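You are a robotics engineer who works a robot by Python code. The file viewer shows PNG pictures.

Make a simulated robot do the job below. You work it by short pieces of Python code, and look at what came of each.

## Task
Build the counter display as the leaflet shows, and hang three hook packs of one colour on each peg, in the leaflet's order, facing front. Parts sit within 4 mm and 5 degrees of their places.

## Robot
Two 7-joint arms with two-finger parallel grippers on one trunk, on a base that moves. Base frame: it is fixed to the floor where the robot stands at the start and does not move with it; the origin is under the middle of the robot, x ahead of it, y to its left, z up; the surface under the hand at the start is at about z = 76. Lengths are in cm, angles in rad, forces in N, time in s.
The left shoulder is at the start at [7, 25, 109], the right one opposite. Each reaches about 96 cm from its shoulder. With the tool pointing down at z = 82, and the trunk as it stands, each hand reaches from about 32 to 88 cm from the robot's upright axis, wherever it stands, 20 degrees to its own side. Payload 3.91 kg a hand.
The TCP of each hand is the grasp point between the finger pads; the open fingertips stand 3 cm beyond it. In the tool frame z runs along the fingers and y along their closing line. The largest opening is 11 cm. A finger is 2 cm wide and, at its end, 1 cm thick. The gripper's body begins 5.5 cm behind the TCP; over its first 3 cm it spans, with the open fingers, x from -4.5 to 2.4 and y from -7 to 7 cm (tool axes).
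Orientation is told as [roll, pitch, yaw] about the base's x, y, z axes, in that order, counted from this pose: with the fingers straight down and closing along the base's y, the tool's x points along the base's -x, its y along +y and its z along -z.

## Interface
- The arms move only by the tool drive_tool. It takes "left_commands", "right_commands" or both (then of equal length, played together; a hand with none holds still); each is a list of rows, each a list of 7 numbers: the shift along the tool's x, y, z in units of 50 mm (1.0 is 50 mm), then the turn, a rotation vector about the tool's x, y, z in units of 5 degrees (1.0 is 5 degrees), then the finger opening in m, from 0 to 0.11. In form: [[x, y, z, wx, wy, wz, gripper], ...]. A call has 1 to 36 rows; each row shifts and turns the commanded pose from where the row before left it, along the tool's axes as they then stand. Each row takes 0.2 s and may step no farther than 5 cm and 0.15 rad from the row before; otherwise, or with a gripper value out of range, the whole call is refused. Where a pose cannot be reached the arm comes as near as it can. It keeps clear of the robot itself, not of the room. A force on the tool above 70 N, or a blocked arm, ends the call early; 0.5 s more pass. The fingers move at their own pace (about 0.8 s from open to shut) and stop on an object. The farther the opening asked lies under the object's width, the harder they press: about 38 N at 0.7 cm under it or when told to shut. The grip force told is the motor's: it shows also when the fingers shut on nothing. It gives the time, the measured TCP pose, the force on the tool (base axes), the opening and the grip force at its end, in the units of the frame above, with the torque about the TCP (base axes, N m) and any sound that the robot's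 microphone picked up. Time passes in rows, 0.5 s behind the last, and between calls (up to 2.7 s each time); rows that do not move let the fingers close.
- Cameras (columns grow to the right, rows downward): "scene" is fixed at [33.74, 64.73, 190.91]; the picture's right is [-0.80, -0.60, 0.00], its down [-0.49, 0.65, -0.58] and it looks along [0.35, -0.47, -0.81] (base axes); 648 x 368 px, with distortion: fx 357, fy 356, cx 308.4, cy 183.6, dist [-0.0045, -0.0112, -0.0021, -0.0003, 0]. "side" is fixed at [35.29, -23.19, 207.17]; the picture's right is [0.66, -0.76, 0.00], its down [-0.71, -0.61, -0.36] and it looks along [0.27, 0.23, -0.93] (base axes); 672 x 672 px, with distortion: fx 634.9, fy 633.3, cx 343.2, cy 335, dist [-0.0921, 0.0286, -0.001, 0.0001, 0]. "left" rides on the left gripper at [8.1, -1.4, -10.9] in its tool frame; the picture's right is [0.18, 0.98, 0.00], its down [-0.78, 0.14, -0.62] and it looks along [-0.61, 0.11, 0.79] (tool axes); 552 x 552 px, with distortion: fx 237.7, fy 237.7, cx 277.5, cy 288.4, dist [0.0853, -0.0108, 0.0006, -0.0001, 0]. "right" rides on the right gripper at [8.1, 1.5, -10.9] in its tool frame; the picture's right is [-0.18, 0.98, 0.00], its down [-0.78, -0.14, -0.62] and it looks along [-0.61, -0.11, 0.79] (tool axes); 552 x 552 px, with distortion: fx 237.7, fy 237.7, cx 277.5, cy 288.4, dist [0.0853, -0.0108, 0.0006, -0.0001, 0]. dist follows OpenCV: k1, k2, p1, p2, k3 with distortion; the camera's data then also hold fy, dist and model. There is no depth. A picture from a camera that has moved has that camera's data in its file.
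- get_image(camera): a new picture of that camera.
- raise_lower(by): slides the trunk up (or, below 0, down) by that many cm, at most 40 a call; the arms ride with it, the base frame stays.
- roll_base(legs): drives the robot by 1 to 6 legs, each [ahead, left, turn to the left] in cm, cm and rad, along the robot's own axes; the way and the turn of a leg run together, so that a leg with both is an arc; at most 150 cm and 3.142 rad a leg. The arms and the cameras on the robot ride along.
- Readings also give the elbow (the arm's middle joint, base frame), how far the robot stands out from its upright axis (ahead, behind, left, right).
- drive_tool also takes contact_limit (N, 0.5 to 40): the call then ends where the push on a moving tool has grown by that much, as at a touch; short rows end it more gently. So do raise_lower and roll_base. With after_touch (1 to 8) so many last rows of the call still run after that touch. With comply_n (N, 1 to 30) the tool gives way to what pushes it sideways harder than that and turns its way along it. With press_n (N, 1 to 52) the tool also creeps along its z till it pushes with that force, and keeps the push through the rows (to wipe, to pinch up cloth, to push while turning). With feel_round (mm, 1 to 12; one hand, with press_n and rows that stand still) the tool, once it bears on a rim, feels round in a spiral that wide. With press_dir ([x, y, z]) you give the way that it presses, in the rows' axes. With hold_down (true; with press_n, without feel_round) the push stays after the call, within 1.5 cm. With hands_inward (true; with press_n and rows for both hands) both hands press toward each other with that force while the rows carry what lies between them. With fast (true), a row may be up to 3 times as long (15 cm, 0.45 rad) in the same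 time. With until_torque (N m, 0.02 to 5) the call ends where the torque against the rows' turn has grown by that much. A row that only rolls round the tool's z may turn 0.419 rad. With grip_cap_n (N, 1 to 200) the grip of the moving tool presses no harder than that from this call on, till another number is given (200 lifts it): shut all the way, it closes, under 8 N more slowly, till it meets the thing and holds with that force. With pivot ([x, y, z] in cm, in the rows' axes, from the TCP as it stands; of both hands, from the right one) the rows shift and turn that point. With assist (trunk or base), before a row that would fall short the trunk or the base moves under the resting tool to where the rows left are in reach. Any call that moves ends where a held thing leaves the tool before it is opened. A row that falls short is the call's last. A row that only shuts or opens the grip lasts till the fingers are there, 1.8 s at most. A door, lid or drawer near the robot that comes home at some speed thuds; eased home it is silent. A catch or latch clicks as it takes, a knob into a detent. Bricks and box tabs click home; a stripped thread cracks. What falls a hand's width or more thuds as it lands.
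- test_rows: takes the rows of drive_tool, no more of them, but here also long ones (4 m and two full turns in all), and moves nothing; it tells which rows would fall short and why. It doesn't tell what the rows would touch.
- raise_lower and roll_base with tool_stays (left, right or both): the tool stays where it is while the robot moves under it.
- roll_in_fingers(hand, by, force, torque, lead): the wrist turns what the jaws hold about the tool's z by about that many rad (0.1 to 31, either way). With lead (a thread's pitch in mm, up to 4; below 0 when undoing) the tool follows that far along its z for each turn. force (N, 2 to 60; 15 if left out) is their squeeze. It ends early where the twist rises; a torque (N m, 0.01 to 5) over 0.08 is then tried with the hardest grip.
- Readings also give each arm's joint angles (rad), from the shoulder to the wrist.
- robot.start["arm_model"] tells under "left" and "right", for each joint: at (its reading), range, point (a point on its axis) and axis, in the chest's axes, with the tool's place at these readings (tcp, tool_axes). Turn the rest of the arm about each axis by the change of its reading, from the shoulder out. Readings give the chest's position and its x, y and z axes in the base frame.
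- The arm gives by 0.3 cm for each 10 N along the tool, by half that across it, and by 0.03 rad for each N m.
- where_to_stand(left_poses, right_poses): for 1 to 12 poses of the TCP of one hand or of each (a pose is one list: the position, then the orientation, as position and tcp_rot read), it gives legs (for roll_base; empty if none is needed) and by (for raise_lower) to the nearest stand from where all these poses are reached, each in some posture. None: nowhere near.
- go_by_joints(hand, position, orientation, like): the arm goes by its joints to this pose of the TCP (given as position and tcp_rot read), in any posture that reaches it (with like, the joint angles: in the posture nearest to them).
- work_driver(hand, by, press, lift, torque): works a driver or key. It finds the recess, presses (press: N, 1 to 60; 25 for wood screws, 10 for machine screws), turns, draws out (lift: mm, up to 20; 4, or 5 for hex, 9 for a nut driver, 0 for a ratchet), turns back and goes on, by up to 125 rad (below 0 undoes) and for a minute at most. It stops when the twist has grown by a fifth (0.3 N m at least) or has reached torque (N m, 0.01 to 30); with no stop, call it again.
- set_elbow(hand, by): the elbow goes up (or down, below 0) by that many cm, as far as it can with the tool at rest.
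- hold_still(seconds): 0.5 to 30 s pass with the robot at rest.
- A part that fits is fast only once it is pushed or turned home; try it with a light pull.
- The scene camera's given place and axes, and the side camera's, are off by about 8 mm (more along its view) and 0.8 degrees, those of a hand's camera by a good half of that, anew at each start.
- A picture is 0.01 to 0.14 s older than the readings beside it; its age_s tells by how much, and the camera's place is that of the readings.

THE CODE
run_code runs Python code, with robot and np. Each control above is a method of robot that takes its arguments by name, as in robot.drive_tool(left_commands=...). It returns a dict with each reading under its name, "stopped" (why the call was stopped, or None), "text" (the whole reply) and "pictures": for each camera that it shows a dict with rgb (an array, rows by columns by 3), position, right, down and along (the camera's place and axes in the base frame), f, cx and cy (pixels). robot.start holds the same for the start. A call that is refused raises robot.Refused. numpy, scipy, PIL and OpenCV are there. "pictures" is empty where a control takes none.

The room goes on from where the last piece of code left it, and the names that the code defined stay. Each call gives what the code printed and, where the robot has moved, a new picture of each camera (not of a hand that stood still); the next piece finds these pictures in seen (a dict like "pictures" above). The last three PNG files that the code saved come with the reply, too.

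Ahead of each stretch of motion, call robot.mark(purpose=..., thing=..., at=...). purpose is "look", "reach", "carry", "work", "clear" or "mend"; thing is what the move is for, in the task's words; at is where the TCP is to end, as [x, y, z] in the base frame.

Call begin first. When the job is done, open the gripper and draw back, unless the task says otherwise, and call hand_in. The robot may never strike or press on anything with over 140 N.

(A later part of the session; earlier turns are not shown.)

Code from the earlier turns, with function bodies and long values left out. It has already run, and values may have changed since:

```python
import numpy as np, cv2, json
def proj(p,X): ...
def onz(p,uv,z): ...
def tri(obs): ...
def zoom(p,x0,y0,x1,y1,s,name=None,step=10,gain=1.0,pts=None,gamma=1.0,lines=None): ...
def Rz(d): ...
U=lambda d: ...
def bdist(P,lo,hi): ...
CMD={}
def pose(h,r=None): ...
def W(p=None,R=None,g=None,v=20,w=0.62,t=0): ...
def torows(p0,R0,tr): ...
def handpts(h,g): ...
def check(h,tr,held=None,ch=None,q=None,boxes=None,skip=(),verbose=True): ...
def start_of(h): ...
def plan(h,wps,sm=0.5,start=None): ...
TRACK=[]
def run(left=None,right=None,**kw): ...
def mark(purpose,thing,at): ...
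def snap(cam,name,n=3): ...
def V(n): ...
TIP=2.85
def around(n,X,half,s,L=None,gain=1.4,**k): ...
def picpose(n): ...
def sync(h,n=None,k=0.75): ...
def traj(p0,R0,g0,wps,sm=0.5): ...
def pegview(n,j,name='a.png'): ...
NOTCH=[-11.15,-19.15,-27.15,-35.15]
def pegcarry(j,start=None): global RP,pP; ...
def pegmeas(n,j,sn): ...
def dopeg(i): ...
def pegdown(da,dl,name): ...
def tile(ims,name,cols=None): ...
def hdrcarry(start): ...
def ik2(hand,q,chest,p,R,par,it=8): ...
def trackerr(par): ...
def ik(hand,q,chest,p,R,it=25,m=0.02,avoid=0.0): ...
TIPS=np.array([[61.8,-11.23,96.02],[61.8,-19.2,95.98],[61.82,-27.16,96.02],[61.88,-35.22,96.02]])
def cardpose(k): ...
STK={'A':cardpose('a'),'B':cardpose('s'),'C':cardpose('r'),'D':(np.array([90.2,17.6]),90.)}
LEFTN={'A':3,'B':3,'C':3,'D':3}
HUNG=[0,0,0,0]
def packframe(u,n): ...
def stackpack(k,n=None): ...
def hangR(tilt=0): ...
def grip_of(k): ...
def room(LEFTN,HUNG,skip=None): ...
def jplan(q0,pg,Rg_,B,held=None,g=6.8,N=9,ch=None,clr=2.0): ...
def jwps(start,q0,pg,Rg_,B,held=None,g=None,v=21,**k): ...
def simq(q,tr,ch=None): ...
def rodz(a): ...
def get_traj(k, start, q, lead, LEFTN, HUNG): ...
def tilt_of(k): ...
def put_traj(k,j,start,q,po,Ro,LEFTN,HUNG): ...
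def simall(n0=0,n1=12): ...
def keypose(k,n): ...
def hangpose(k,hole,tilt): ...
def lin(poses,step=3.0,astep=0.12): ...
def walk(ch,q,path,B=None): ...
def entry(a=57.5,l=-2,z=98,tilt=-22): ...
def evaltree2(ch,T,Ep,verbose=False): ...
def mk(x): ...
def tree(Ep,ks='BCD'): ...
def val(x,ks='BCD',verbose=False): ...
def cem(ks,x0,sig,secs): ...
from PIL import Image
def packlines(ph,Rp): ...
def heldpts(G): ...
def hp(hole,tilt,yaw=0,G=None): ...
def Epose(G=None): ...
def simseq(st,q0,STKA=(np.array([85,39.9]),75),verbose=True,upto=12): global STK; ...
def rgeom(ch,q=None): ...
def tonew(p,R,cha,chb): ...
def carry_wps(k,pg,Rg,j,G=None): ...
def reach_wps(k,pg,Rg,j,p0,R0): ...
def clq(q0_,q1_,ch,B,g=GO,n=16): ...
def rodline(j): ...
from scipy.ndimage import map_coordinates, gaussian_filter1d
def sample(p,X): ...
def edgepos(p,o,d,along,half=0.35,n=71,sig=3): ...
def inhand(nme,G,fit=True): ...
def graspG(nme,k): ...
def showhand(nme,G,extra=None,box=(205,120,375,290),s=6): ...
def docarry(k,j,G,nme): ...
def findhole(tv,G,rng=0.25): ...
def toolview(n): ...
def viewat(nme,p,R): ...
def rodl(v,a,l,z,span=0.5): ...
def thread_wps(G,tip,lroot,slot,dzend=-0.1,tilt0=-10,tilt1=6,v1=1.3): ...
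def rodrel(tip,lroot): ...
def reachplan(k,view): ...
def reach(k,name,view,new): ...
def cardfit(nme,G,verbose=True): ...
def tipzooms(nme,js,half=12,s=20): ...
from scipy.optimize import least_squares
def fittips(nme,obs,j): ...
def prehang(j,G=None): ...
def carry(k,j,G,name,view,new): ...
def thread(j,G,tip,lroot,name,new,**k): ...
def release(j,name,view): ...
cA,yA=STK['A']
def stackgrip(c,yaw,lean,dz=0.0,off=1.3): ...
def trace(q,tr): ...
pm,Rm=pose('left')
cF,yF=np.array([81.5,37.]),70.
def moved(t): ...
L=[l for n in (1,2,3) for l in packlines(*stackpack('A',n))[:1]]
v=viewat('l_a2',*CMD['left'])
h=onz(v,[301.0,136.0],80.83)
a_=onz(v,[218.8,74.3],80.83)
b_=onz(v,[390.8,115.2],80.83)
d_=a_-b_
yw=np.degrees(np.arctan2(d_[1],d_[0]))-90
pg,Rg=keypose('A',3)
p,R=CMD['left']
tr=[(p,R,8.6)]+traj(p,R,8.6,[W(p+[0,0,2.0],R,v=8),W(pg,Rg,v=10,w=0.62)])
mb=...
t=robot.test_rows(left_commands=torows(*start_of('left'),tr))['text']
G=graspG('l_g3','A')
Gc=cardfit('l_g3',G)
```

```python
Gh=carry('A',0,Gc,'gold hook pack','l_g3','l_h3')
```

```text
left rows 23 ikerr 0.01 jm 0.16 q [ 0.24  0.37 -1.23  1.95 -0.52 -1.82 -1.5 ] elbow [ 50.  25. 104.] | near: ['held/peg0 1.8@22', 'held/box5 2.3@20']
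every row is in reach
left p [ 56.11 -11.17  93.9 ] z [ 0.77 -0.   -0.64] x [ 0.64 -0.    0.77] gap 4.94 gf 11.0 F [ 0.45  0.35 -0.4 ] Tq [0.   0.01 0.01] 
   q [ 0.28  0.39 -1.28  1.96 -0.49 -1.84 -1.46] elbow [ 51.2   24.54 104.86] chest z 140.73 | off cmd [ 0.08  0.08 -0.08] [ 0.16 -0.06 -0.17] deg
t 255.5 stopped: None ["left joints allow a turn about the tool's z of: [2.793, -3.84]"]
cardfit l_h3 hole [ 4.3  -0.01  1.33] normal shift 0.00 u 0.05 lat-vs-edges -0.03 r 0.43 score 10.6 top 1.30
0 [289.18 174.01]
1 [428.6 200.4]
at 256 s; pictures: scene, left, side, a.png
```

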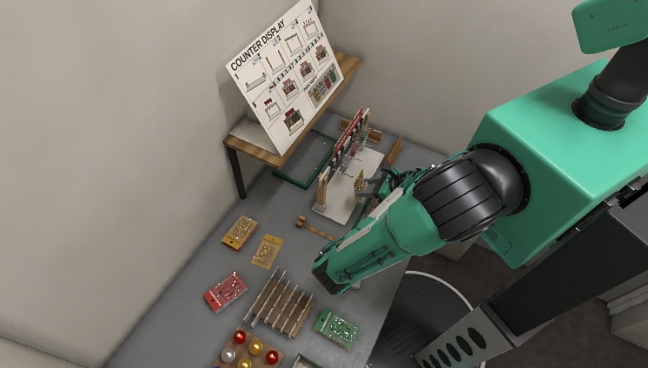

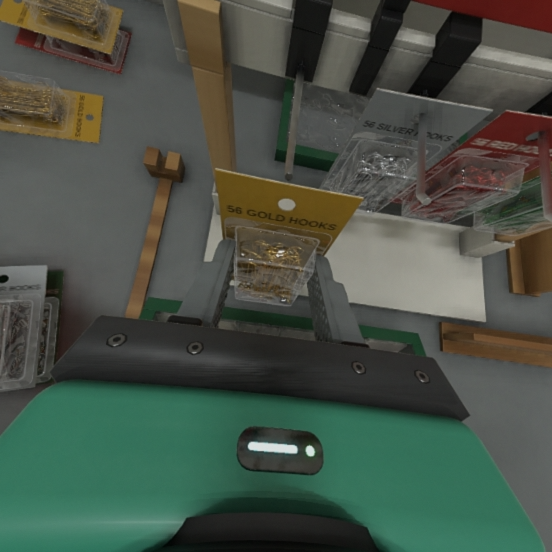

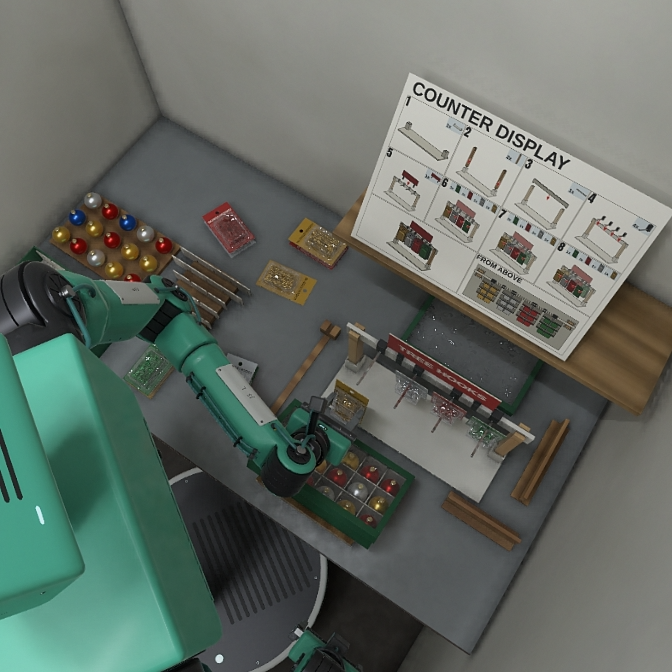

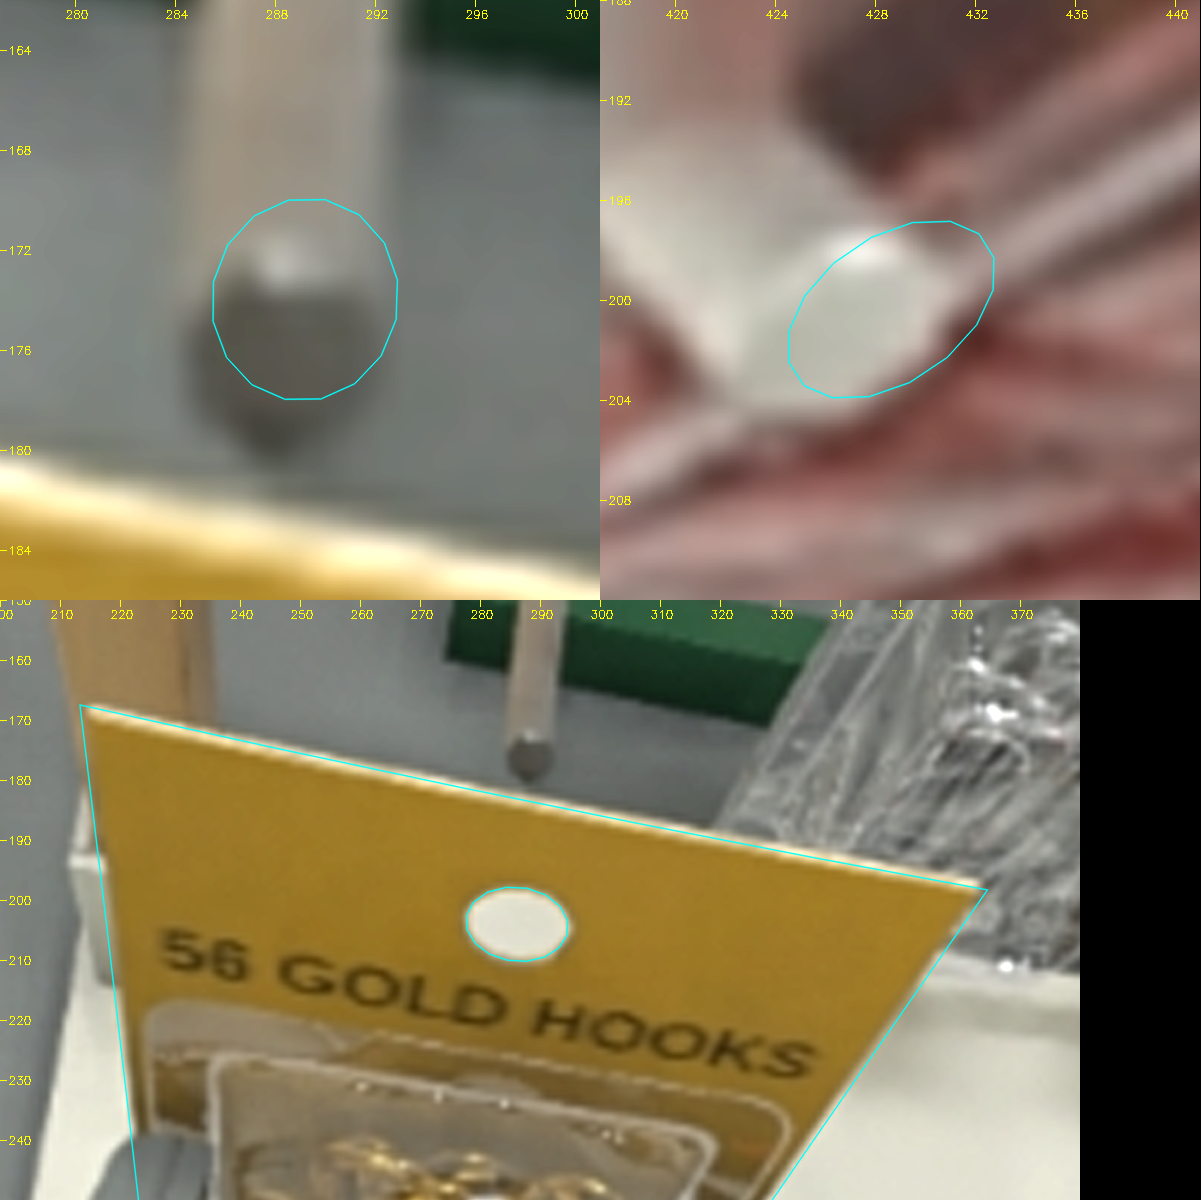

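```python
tip,d=fittips('l_h3',{0:[288.3,176.3],1:[426.5,201.3]},0)
r=thread(0,Gh,tip,NOTCH[0]+d[1]-0.08,'gold hook pack','l_i3',dzend=-0.04)
```

```text
display shift [-0.05  0.02 -0.11] res [-0.  -0.4  0.2  0.7]
tip [ 61.74 -11.21  95.91] rod l [-11.19 -11.19 -11.13 -11.17 -11.17]
left rows 24 ikerr 0.01 jm 0.17 q [ 0.31  0.42 -1.23  1.74 -0.7  -1.66 -1.41] elbow [ 52.  25. 106.] | near: ['fing/hung1 0.3@22', 'held/hung1 0.8@16', 'held/postL 1.0@23', 'fing/postL 1.2@23', 'held/xbar 1.7@23', 'held/sign 2.1@23', 'fing/xbar 2.5@23']
every row is in reach
left p [ 65.08 -11.22  91.74] z [ 0.91  0.   -0.41] x [ 0.41 -0.    0.91] gap 4.94 gf 10.3 F [-0.42 -0.15 -0.3 ] Tq [-0.02  0.05  0.04] 
   q [ 0.36  0.44 -1.3   1.75 -0.66 -1.71 -1.37] elbow [ 54.01  24.6  106.18] chest z 140.73 | off cmd [-0.01 -0.01 -0.1 ] [0.25 0.13 0.18] deg
t 260.5 stopped: None ["left joints allow a turn about the tool's z of: [2.618, -4.887]"]
cardfit l_i3 hole [4.27 0.01 1.37] normal shift -0.02 u -0.03 lat-vs-edges -0.01 r 0.43 score 5.1 top 1.39
at 261 s; pictures: scene, left, side, a.png
```

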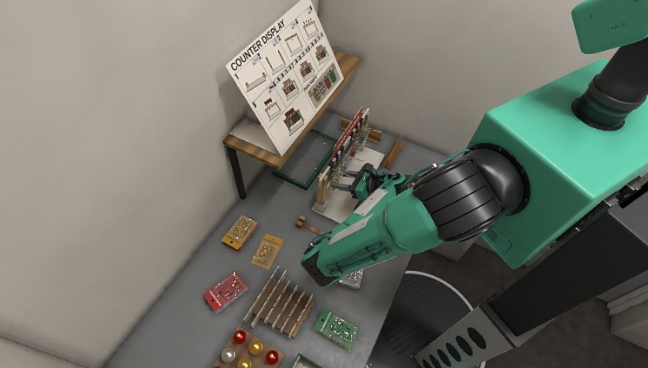

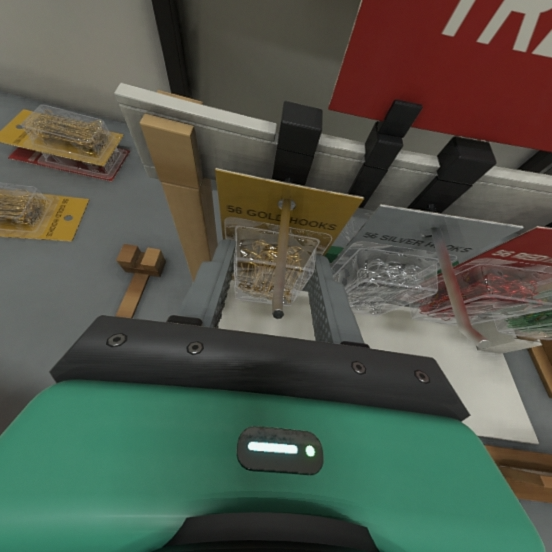

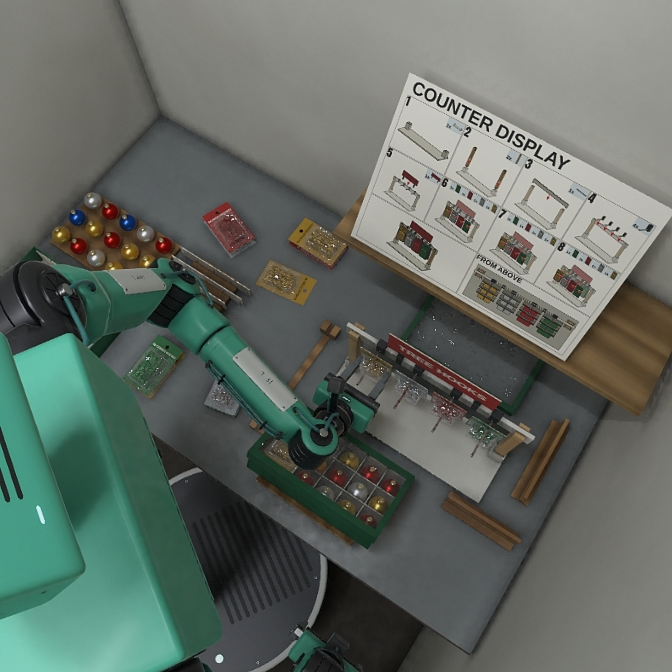

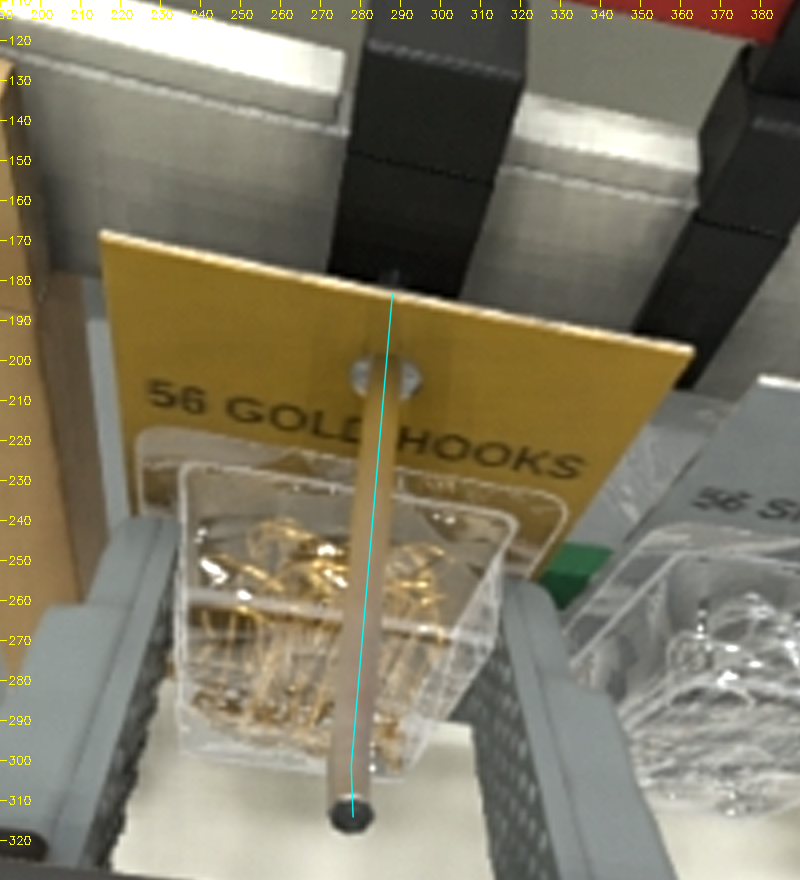

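```python
r=release(0,'gold hook pack','l_j3')
def stackcheck(tag):
    snap('side','s_'+tag); snap('scene','c_'+tag); ims=[]
    for cam,h,s in (('s_',45,5),('c_',28,8)):
        for k in 'ABCD':
            if LEFTN[k]==0: continue
            ph_,Rp_=stackpack(k); ims.append(around(cam+tag,ph_-4.8*Rp_[:,0],h,s,L=packlines(ph_,Rp_)[:2],gain=1.2,step=0))
    tile(ims,'b.png',max(1,len(ims)//2))
stackcheck('k1')
v=V('l_j3'); Image.fromarray(zoom(v,130,20,552,260,3,gain=1.5)).save('a.png')
```

```text
left rows 8 ikerr 0.00 jm 0.15 q [ 0.23  0.37 -1.26  1.97 -0.57 -1.85 -1.49] elbow [ 49.  25. 104.] | near: ['fing/hung1 -0.2@0', 'fing/postL 0.7@0', 'fing/xbar 2.5@0', 'body/peg1 2.8@0', 'fing/peg1 2.9@2']
left p [ 54.81 -11.18  94.39] z [ 0.79 -0.   -0.61] x [ 0.61 -0.    0.79] gap 6.63 gf 0.0 F [0.11 0.09 0.2 ] Tq [-0.01  0.02 -0.01] 
   q [ 0.27  0.38 -1.3   1.97 -0.55 -1.87 -1.45] elbow [ 50.54  24.43 104.46] chest z 140.72 | off cmd [-0.1   0.03 -0.02] [-0.04 -0.08 -0.17] deg
t 262.7 stopped: None ["left joints allow a turn about the tool's z of: [1.92, -4.189]"]
at 263 s; pictures: scene, left, side, b.png, a.png
```

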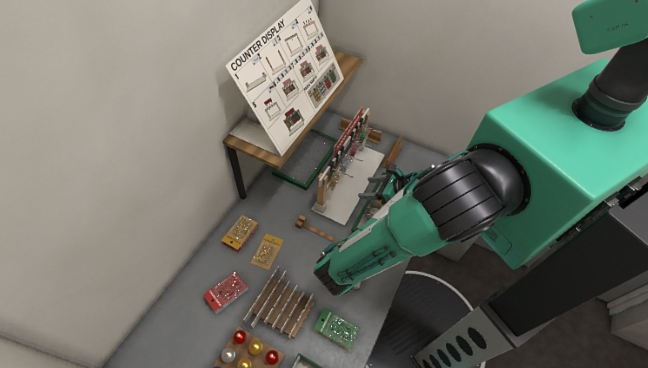

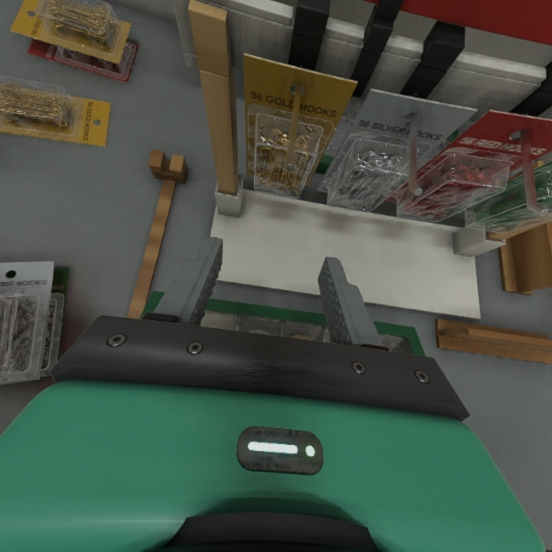

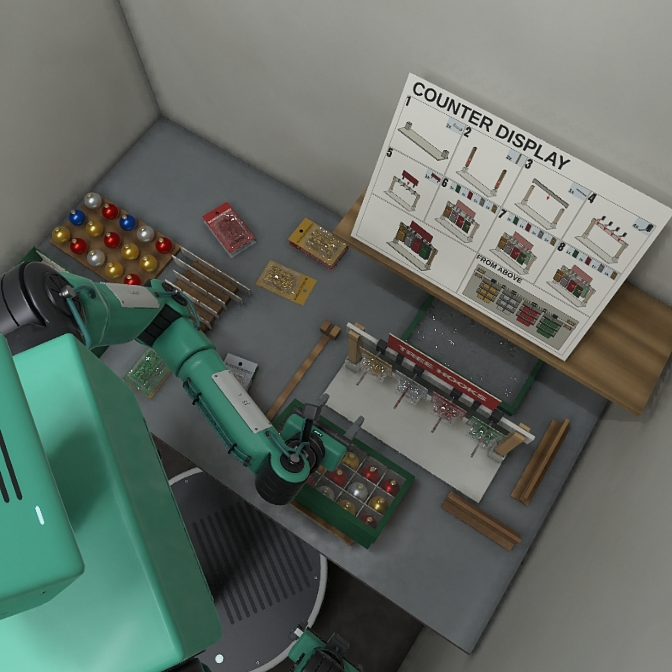

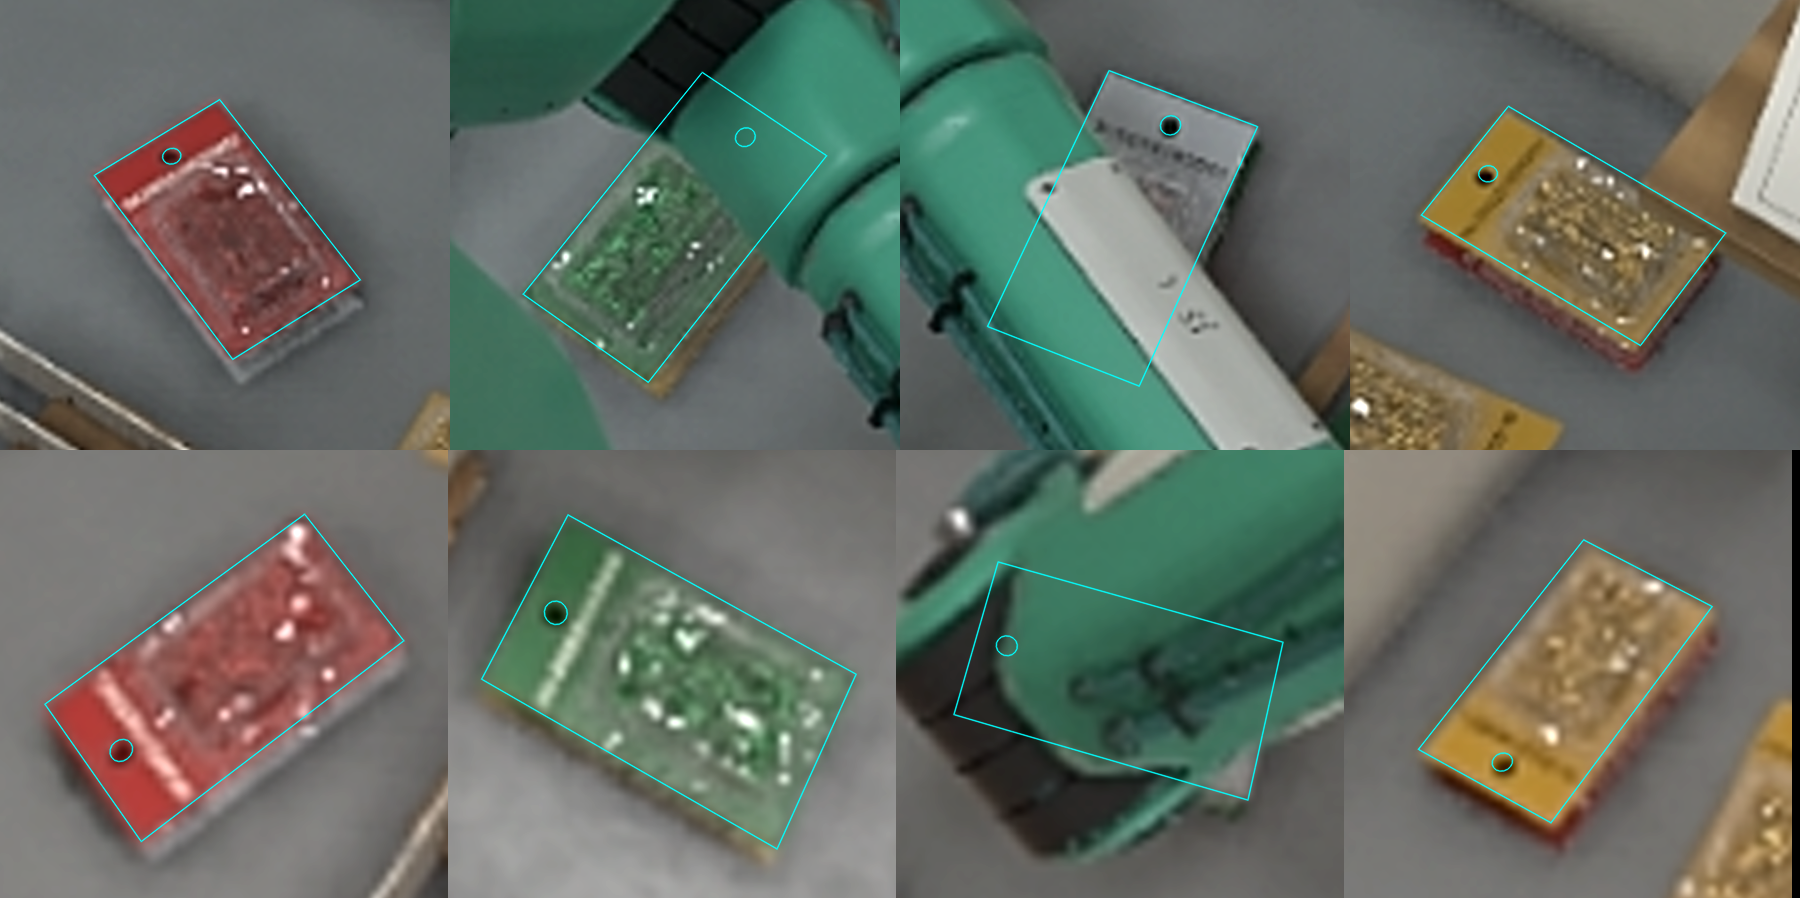

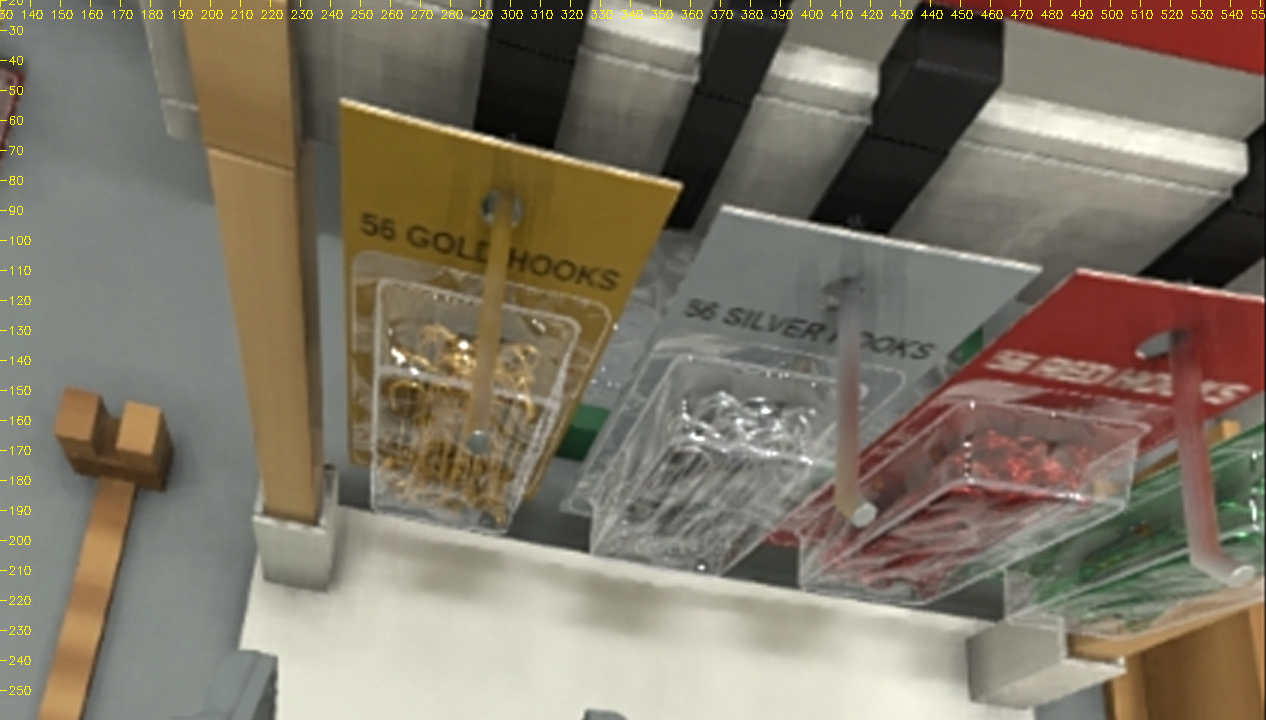

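```python
G=reach('B','green hook pack','l_j3','l_g4'); Gc=cardfit('l_g4',G)
```

```text
left rows 19 ikerr 0.02 jm 0.10 q [-0.09  1.3  -1.1   1.85  1.33 -0.85 -2.19] elbow [ 54.  51. 128.] | near: ['fing/stackB 0.3@18']
every row is in reach
left p [47.51 30.07 81.78] z [-0.51 -0.01 -0.86] x [ 0.86  0.   -0.51] gap 4.94 gf 10.5 F [-0.68 -0.62  2.4 ] Tq [ 0.    0.   -0.02] 
   q [-0.03  1.31 -1.18  1.86  1.34 -0.83 -2.18] elbow [ 54.85  51.21 128.61] chest z 140.74 | off cmd [-0.11 -0.01 -0.05] [-0.2   0.37  0.14] deg
t 268.4 stopped: None ["left joints allow a turn about the tool's z of: [0.698, -5.236]"]
plane offset 0.02
hole shift u 0.19 lat -0.04 r 0.47 score 7.2 | width 6.91 centre 0.02 top 1.30 yaw 1.1 hole in tool [4.3  0.04 1.32]
cardfit l_g4 hole [4.3  0.03 1.35] normal shift -0.01 u 0.00 lat-vs-edges -0.01 r 0.47 score 7.2 top 1.30
at 268 s; pictures: scene, left, side, a.png
```

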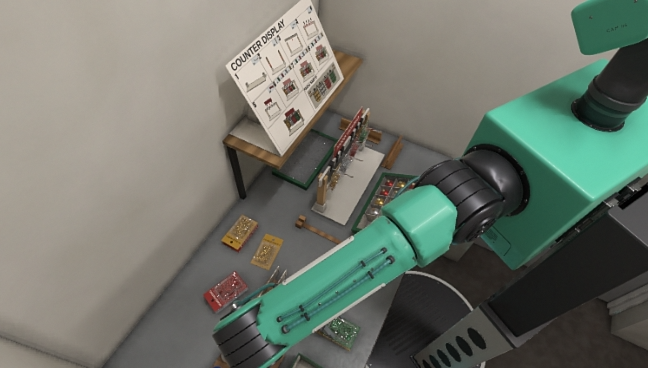

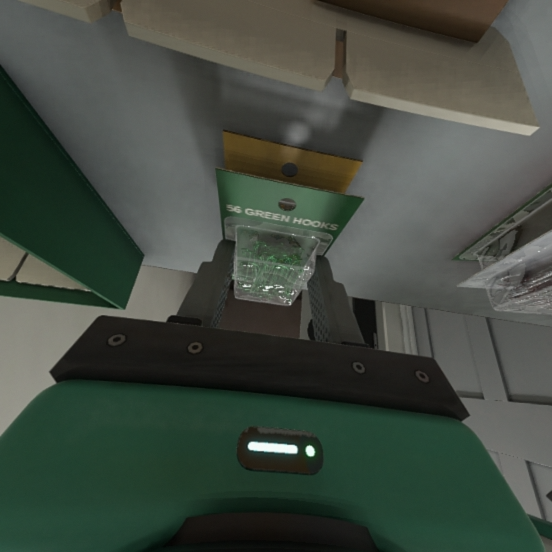

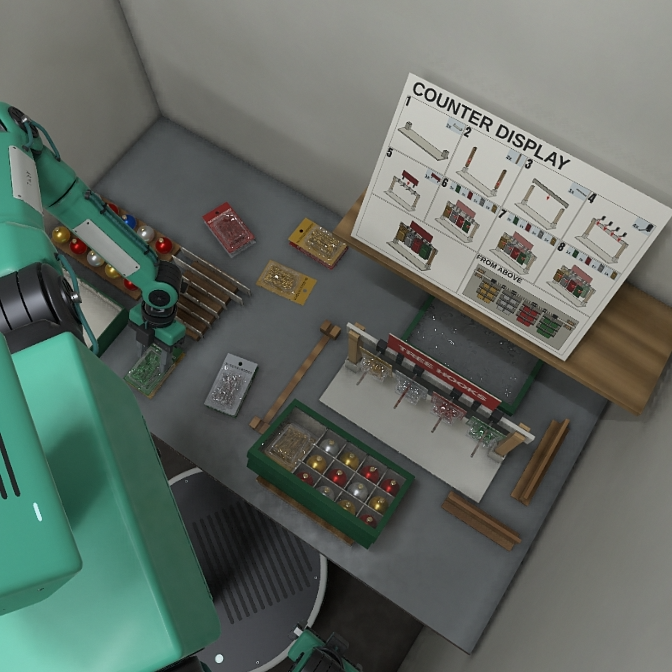

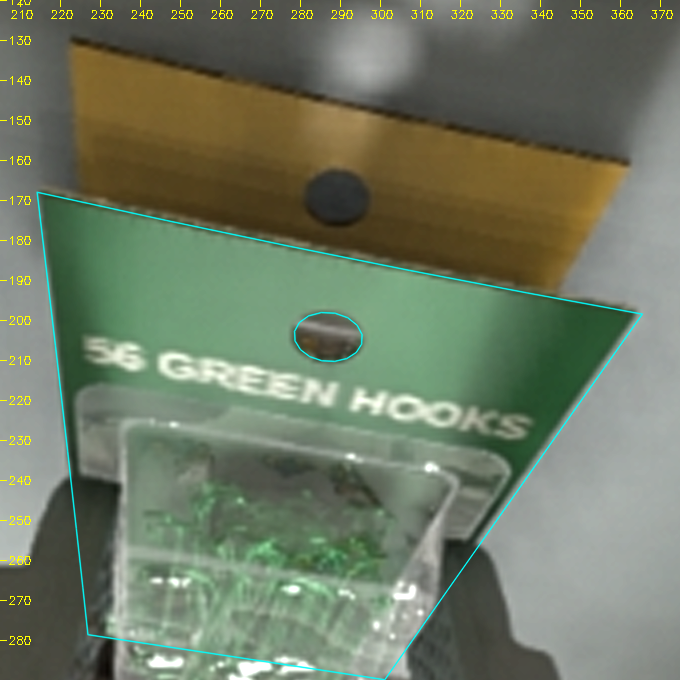

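```python
Gh=carry('B',3,Gc,'green hook pack','l_g4','l_h4')
```

```text
left rows 25 ikerr 0.02 jm 0.10 q [ 0.49 -0.17 -1.19  1.26 -0.47 -1.71 -1.5 ] elbow [ 47.   2. 107.] | near: ['held/peg3 1.8@24', 'held/peg0 2.1@17', 'held/box5 2.4@21', 'held/peg1 2.4@19', 'held/peg2 2.6@20', 'fing/peg0 2.8@17']
every row is in reach
left p [ 56.17 -35.19  93.86] z [ 0.76 -0.   -0.65] x [ 0.65 -0.    0.76] gap 4.94 gf 9.7 F [-0.1  -0.79 -0.6 ] Tq [-0.03 -0.01  0.  ] 
   q [ 0.52 -0.15 -1.23  1.28 -0.43 -1.73 -1.48] elbow [ 47.7    1.42 106.78] chest z 140.68 | off cmd [ 0.09 -0.01 -0.11] [ 0.11 -0.15  0.01] deg
t 273.7 stopped: None ["left joints allow a turn about the tool's z of: [2.443, -0.175]"]
cardfit l_h4 hole [4.3  0.03 1.36] normal shift -0.01 u 0.01 lat-vs-edges 0.00 r 0.45 score 10.9 top 1.34
2 [125.51 137.71]
3 [289.33 174.04]
at 274 s; pictures: scene, left, side, a.png
```

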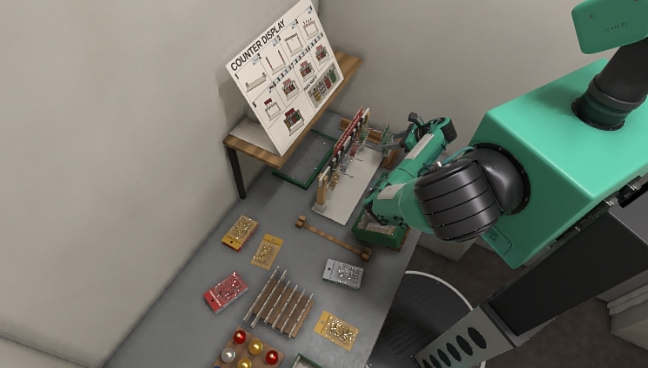

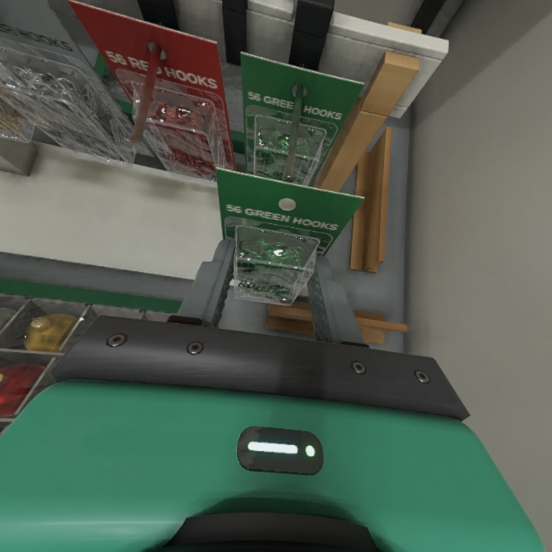

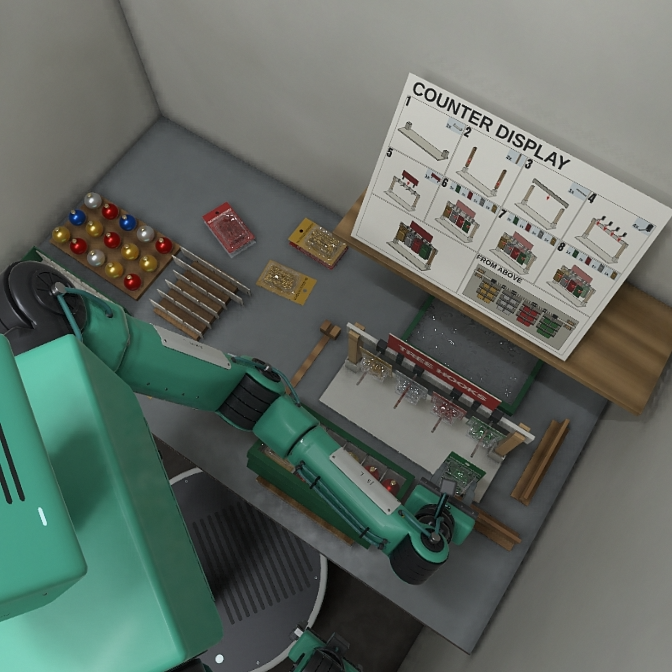

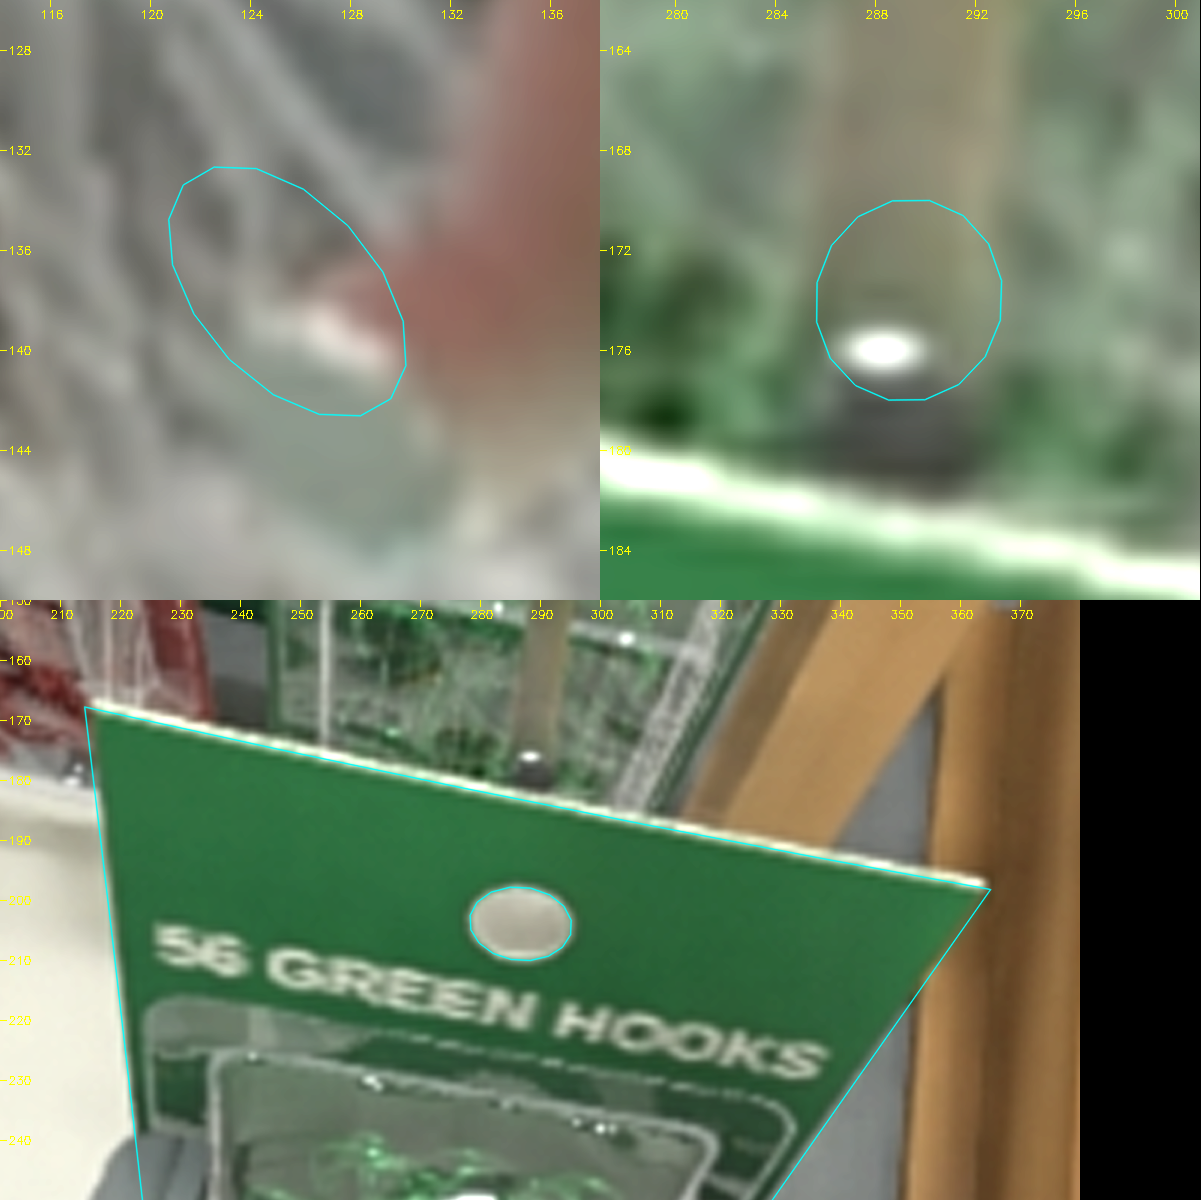

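```python
snap('side','s_h4',4); snap('scene','c_h4',4)
def patchshift(n0,n1,X,h=7):
    a=V(n0); b=V(n1); uv=np.round(proj(a,np.array(X,float))).astype(int)
    f=lambda p:cv2.GaussianBlur(p['rgb'].astype(np.float32).mean(2),(0,0),0.7)
    A=f(a); B_=f(b); T_=A[uv[1]-h:uv[1]+h+1,uv[0]-h:uv[0]+h+1]; yy,xx=np.mgrid[-h:h+1,-h:h+1]
    def res(x):
        S=map_coordinates(B_,[yy+uv[1]+x[1],xx+uv[0]+x[0]],order=3); return ((S-S.mean())/S.std()-(T_-T_.mean())/T_.std()).ravel()
    s=least_squares(res,[0,0],diff_step=None,x_scale=1,jac='3-point',method='trf'); return s.x.round(2),round(float(np.sqrt(np.mean(s.fun**2))),2)
def patchshift(n0,n1,X,h=7):
    a=V(n0); b=V(n1); uv=np.round(proj(a,np.array(X,float))).astype(int)
    f=lambda p:cv2.GaussianBlur(p['rgb'].astype(np.float32).mean(2),(0,0),0.7).astype(float)
    m=h+6; A=f(a)[uv[1]-h:uv[1]+h+1,uv[0]-h:uv[0]+h+1]; B_=f(b)[uv[1]-m:uv[1]+m+1,uv[0]-m:uv[0]+m+1]; yy,xx=np.mgrid[-h:h+1,-h:h+1]
    def res(x):
        S=map_coordinates(B_,[yy+m+x[1]-1,xx+m+x[0]-1],order=3); return ((S-S.mean())/S.std()-(A-A.mean())/A.std()).ravel()
    s=least_squares(res,[1.,1.],diff_step=1e-2); return (s.x-1).round(2),round(float(np.sqrt(np.mean(s.fun**2))),2)
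for nm,X,h in (('tip0',TIPS[0],4),('tip1',TIPS[1],4),('tip2',TIPS[2],4),('signL',[70.3,-12.2,105.3],5),('signR',[70.3,-34.1,105.3],5),('barR',[70.3,-42.8,97.3],5),('sockL',[68.4,-7.1,80],5),('lidcorner',[79.3,-40.5,78.5],6)):
    print(nm,patchshift('s_d0','s_h4',X,h))
s=V('s_d0'); X=np.array(TIPS[1]); print('px per cm a,l,z',[ (proj(s,X+e)-proj(s,X)).round(2) for e in np.eye(3)])
tip,d=fittips('l_h4',{2:[127.3,143.3],3:[288.6,179.7]},3)
print(pose('left')[0],picpose('l_h4')[0],CMD['left'][0])
```

```text
tip0 (array([-0.25,  0.77]), 0.14)
tip1 (array([-0.38,  0.79]), 0.09)
tip2 (array([-0.21,  0.42]), 0.2)
signL (array([-0.96,  0.95]), 0.32)
signR (array([-1.02,  1.32]), 0.23)
barR (array([-0.21,  0.34]), 0.04)
sockL (array([-0.47,  0.2 ]), 0.52)
lidcorner (array([-0.36,  0.39]), 0.09)
px per cm a,l,z [array([ 2.95, -4.49]), array([-4.7 , -2.98]), array([ 0.43, -1.4 ])]
display shift [-0.18 -0.02 -0.17] res [-0.3  0.6  0.2 -0.6]
tip [ 61.68 -35.24  95.83] rod l [-35.22 -35.18 -35.24 -35.19 -35.25]
[ 56.17 -35.19  93.86] [ 56.21 -35.28  93.91] [ 56.14 -35.21  93.92]
at 274 s; pictures: none, as the robot has not moved
```

```python
def thread_wps(G,tip,lroot,slot,dzend=-0.06,tilt0=-10,tilt1=6,v1=1.4,slope=0.012):
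    tip=np.array(tip,float); bend=tip+[0.73,0,-0.45]; sl=lambda a: np.array([a,tip[1]+(lroot-tip[1])*(a-tip[0])/7.8,bend[2]-slope*(a-bend[0])])
    w=[W(*hp(tip+[-0.6,0,0.32],tilt0,0,G),v=2.5),W(*hp(tip,tilt0,0,G),v=v1),W(*hp(bend,tilt0,0,G),v=1.8)]
    if slot>64:
        w+=[W(*hp(sl(slot-0.4),tilt1,0,G),v=2.5,w=0.3),W(*hp(sl(slot)+[0,0,dzend],tilt1,0,G),v=2.0)]
    else:
        w+=[W(*hp(sl(slot)+[0,0,dzend],tilt1,0,G),v=2.0,w=0.25)]
    return w
def rodrel(tip,lroot): 
    tip=np.array(tip); return np.array([tip,tip+[.73,0,-.45],[69.6,lroot,tip[2]-.45-.012*(69.6-tip[0]-.73)]])
lroot=NOTCH[3]+d[1]-0.06
r=thread(3,Gh,tip,lroot,'green hook pack','l_i4')
TIPS=[list(np.array(t)+[-0.12,0,-0.18]) for t in TIPS]
```

```text
left rows 19 ikerr 0.01 jm 0.25 q [ 0.59 -0.14 -1.32  1.06 -0.58 -1.62 -1.34] elbow [ 50.   1. 108.] | near: ['held/hung3 -1.0@18', 'fing/hung3 -0.1@18', 'fing/hung2 1.0@18', 'held/hung2 1.0@18', 'held/postR 2.4@18']
every row is in reach
left p [ 62.58 -35.26  91.87] z [ 0.91 -0.01 -0.41] x [ 0.41 -0.    0.91] gap 4.94 gf 9.7 F [-0.21  0.73 -0.4 ] Tq [ 0.03  0.01 -0.01] 
   q [ 0.58 -0.14 -1.31  1.07 -0.6  -1.63 -1.35] elbow [ 49.38   0.86 107.98] chest z 140.68 | off cmd [-0.01 -0.07 -0.06] [ 0.05  0.1  -0.2 ] deg
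t 277.6 stopped: None ["left joints allow a turn about the tool's z of: [2.269, -0.873]"]
cardfit l_i4 hole [4.29 0.03 1.36] normal shift 0.00 u -0.01 lat-vs-edges 0.00 r 0.45 score 5.7 top 1.41
at 278 s; pictures: scene, left, side, a.png
```

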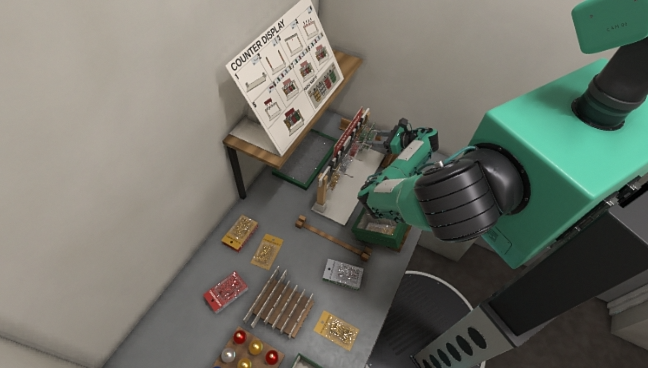

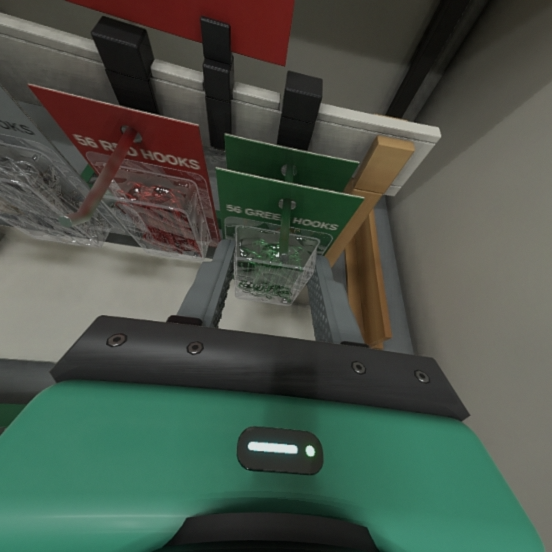

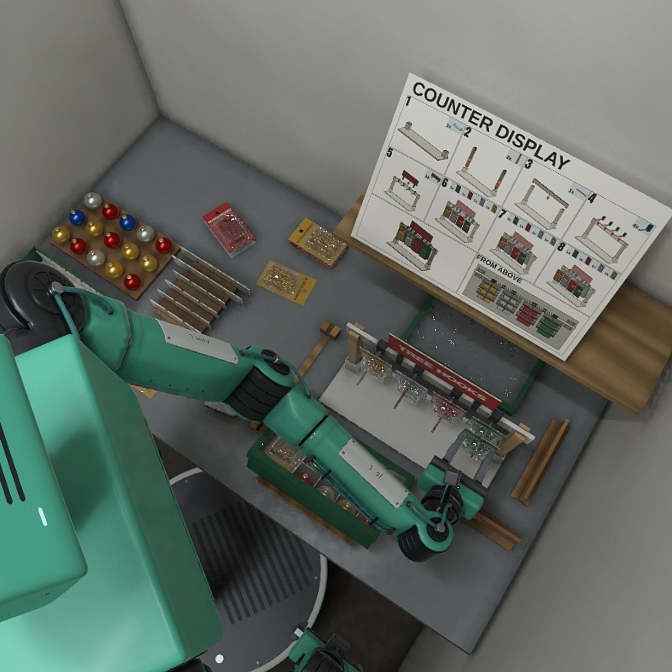

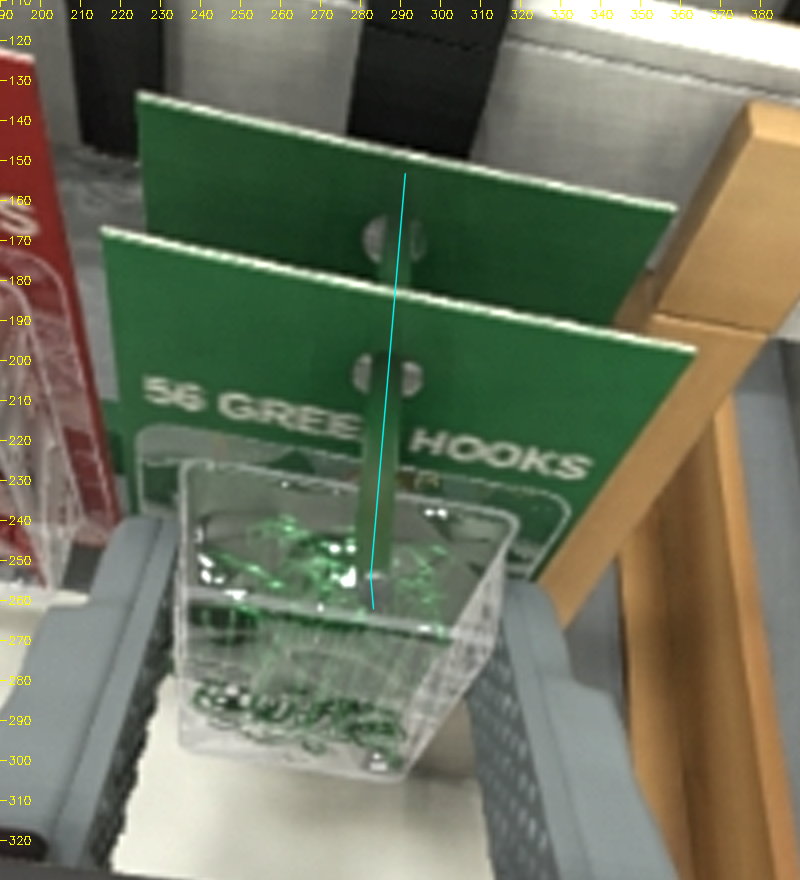

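```python
pc,Rc_=CMD['left']; pb=TRACK[-2][2][-1]
v1=viewat('l_h4',np.array([56.14,-35.21,93.92]),TRACK[-1][2][0][1]); v2=viewat('l_i4',pc,Rc_)
print(tri([(v1,np.array([288.6,179.7])),(v2,np.array([283.2,257.8]))]))
Image.fromarray(np.hstack([zoom(v2,265,238,301,274,20,gain=1.7,step=4),zoom(v2,55,200,91,236,20,gain=1.7,step=4,pts=proj(v2,np.array(TIPS[2])))])).save('b.png')
r=release(3,'green hook pack','l_j4')
v=V('l_j4'); Image.fromarray(zoom(v,60,20,460,260,3,gain=1.5)).save('c.png')
G=reach('A','red hook pack','l_j4','l_g5'); Gc=cardfit('l_g5',G)
```

```text
(array([ 63.33, -35.47,  93.72]), [array([ 0.7, -1. ]), array([-0.8,  1.1])])
left rows 8 ikerr 0.00 jm 0.24 q [ 0.51 -0.17 -1.25  1.28 -0.47 -1.75 -1.46] elbow [ 47.   1. 107.] | near: ['fing/hung2 0.2@0']
left p [ 54.88 -35.21  94.32] z [ 0.79  0.   -0.61] x [ 0.61 -0.    0.79] gap 6.66 gf 0.0 F [ 0.5  -0.06 -0.4 ] Tq [0.01 0.03 0.02] 
   q [ 0.5  -0.17 -1.25  1.28 -0.48 -1.76 -1.47] elbow [ 46.73   1.21 106.54] chest z 140.68 | off cmd [-0.03 -0.01 -0.09] [ 0.17 -0.31 -0.07] deg
t 280.1 stopped: None ["left joints allow a turn about the tool's z of: [2.443, 0.0]"]
left rows 28 ikerr 0.01 jm 0.19 q [ 0.19  1.09 -0.74  0.79  2.1  -1.14 -2.22] elbow [ 57.  46. 122.] | near: ['fing/stackA 0.3@27', 'fing/peg0 2.9@5']
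every row is in reach
left p [82.16 39.16 81.53] z [-0.18 -0.47 -0.86] x [ 0.3   0.81 -0.5 ] gap 4.94 gf 9.9 F [0.43 0.25 1.1 ] Tq [ 0.05 -0.04  0.03] 
   q [ 0.21  1.11 -0.82  0.81  2.17 -1.11 -2.23] elbow [ 57.64  46.15 122.42] chest z 140.89 | off cmd [-0.09  0.15 -0.3 ] [-0.15  0.32 -0.25] deg
t 288.7 stopped: None ["left joints allow a turn about the tool's z of: [0.698, -5.411]"]
plane offset 0.30
hole shift u 0.00 lat 0.03 r 0.43 score 6.1 | width 6.85 centre -0.01 top 1.36 yaw 1.7 hole in tool [ 4.   -0.03  1.18]
cardfit l_g5 hole [ 3.97 -0.01  1.29] normal shift -0.08 u 0.01 lat-vs-edges 0.01 r 0.45 score 6.1 top 1.36
at 289 s; pictures: scene, left, side, b.png, c.png, a.png
```

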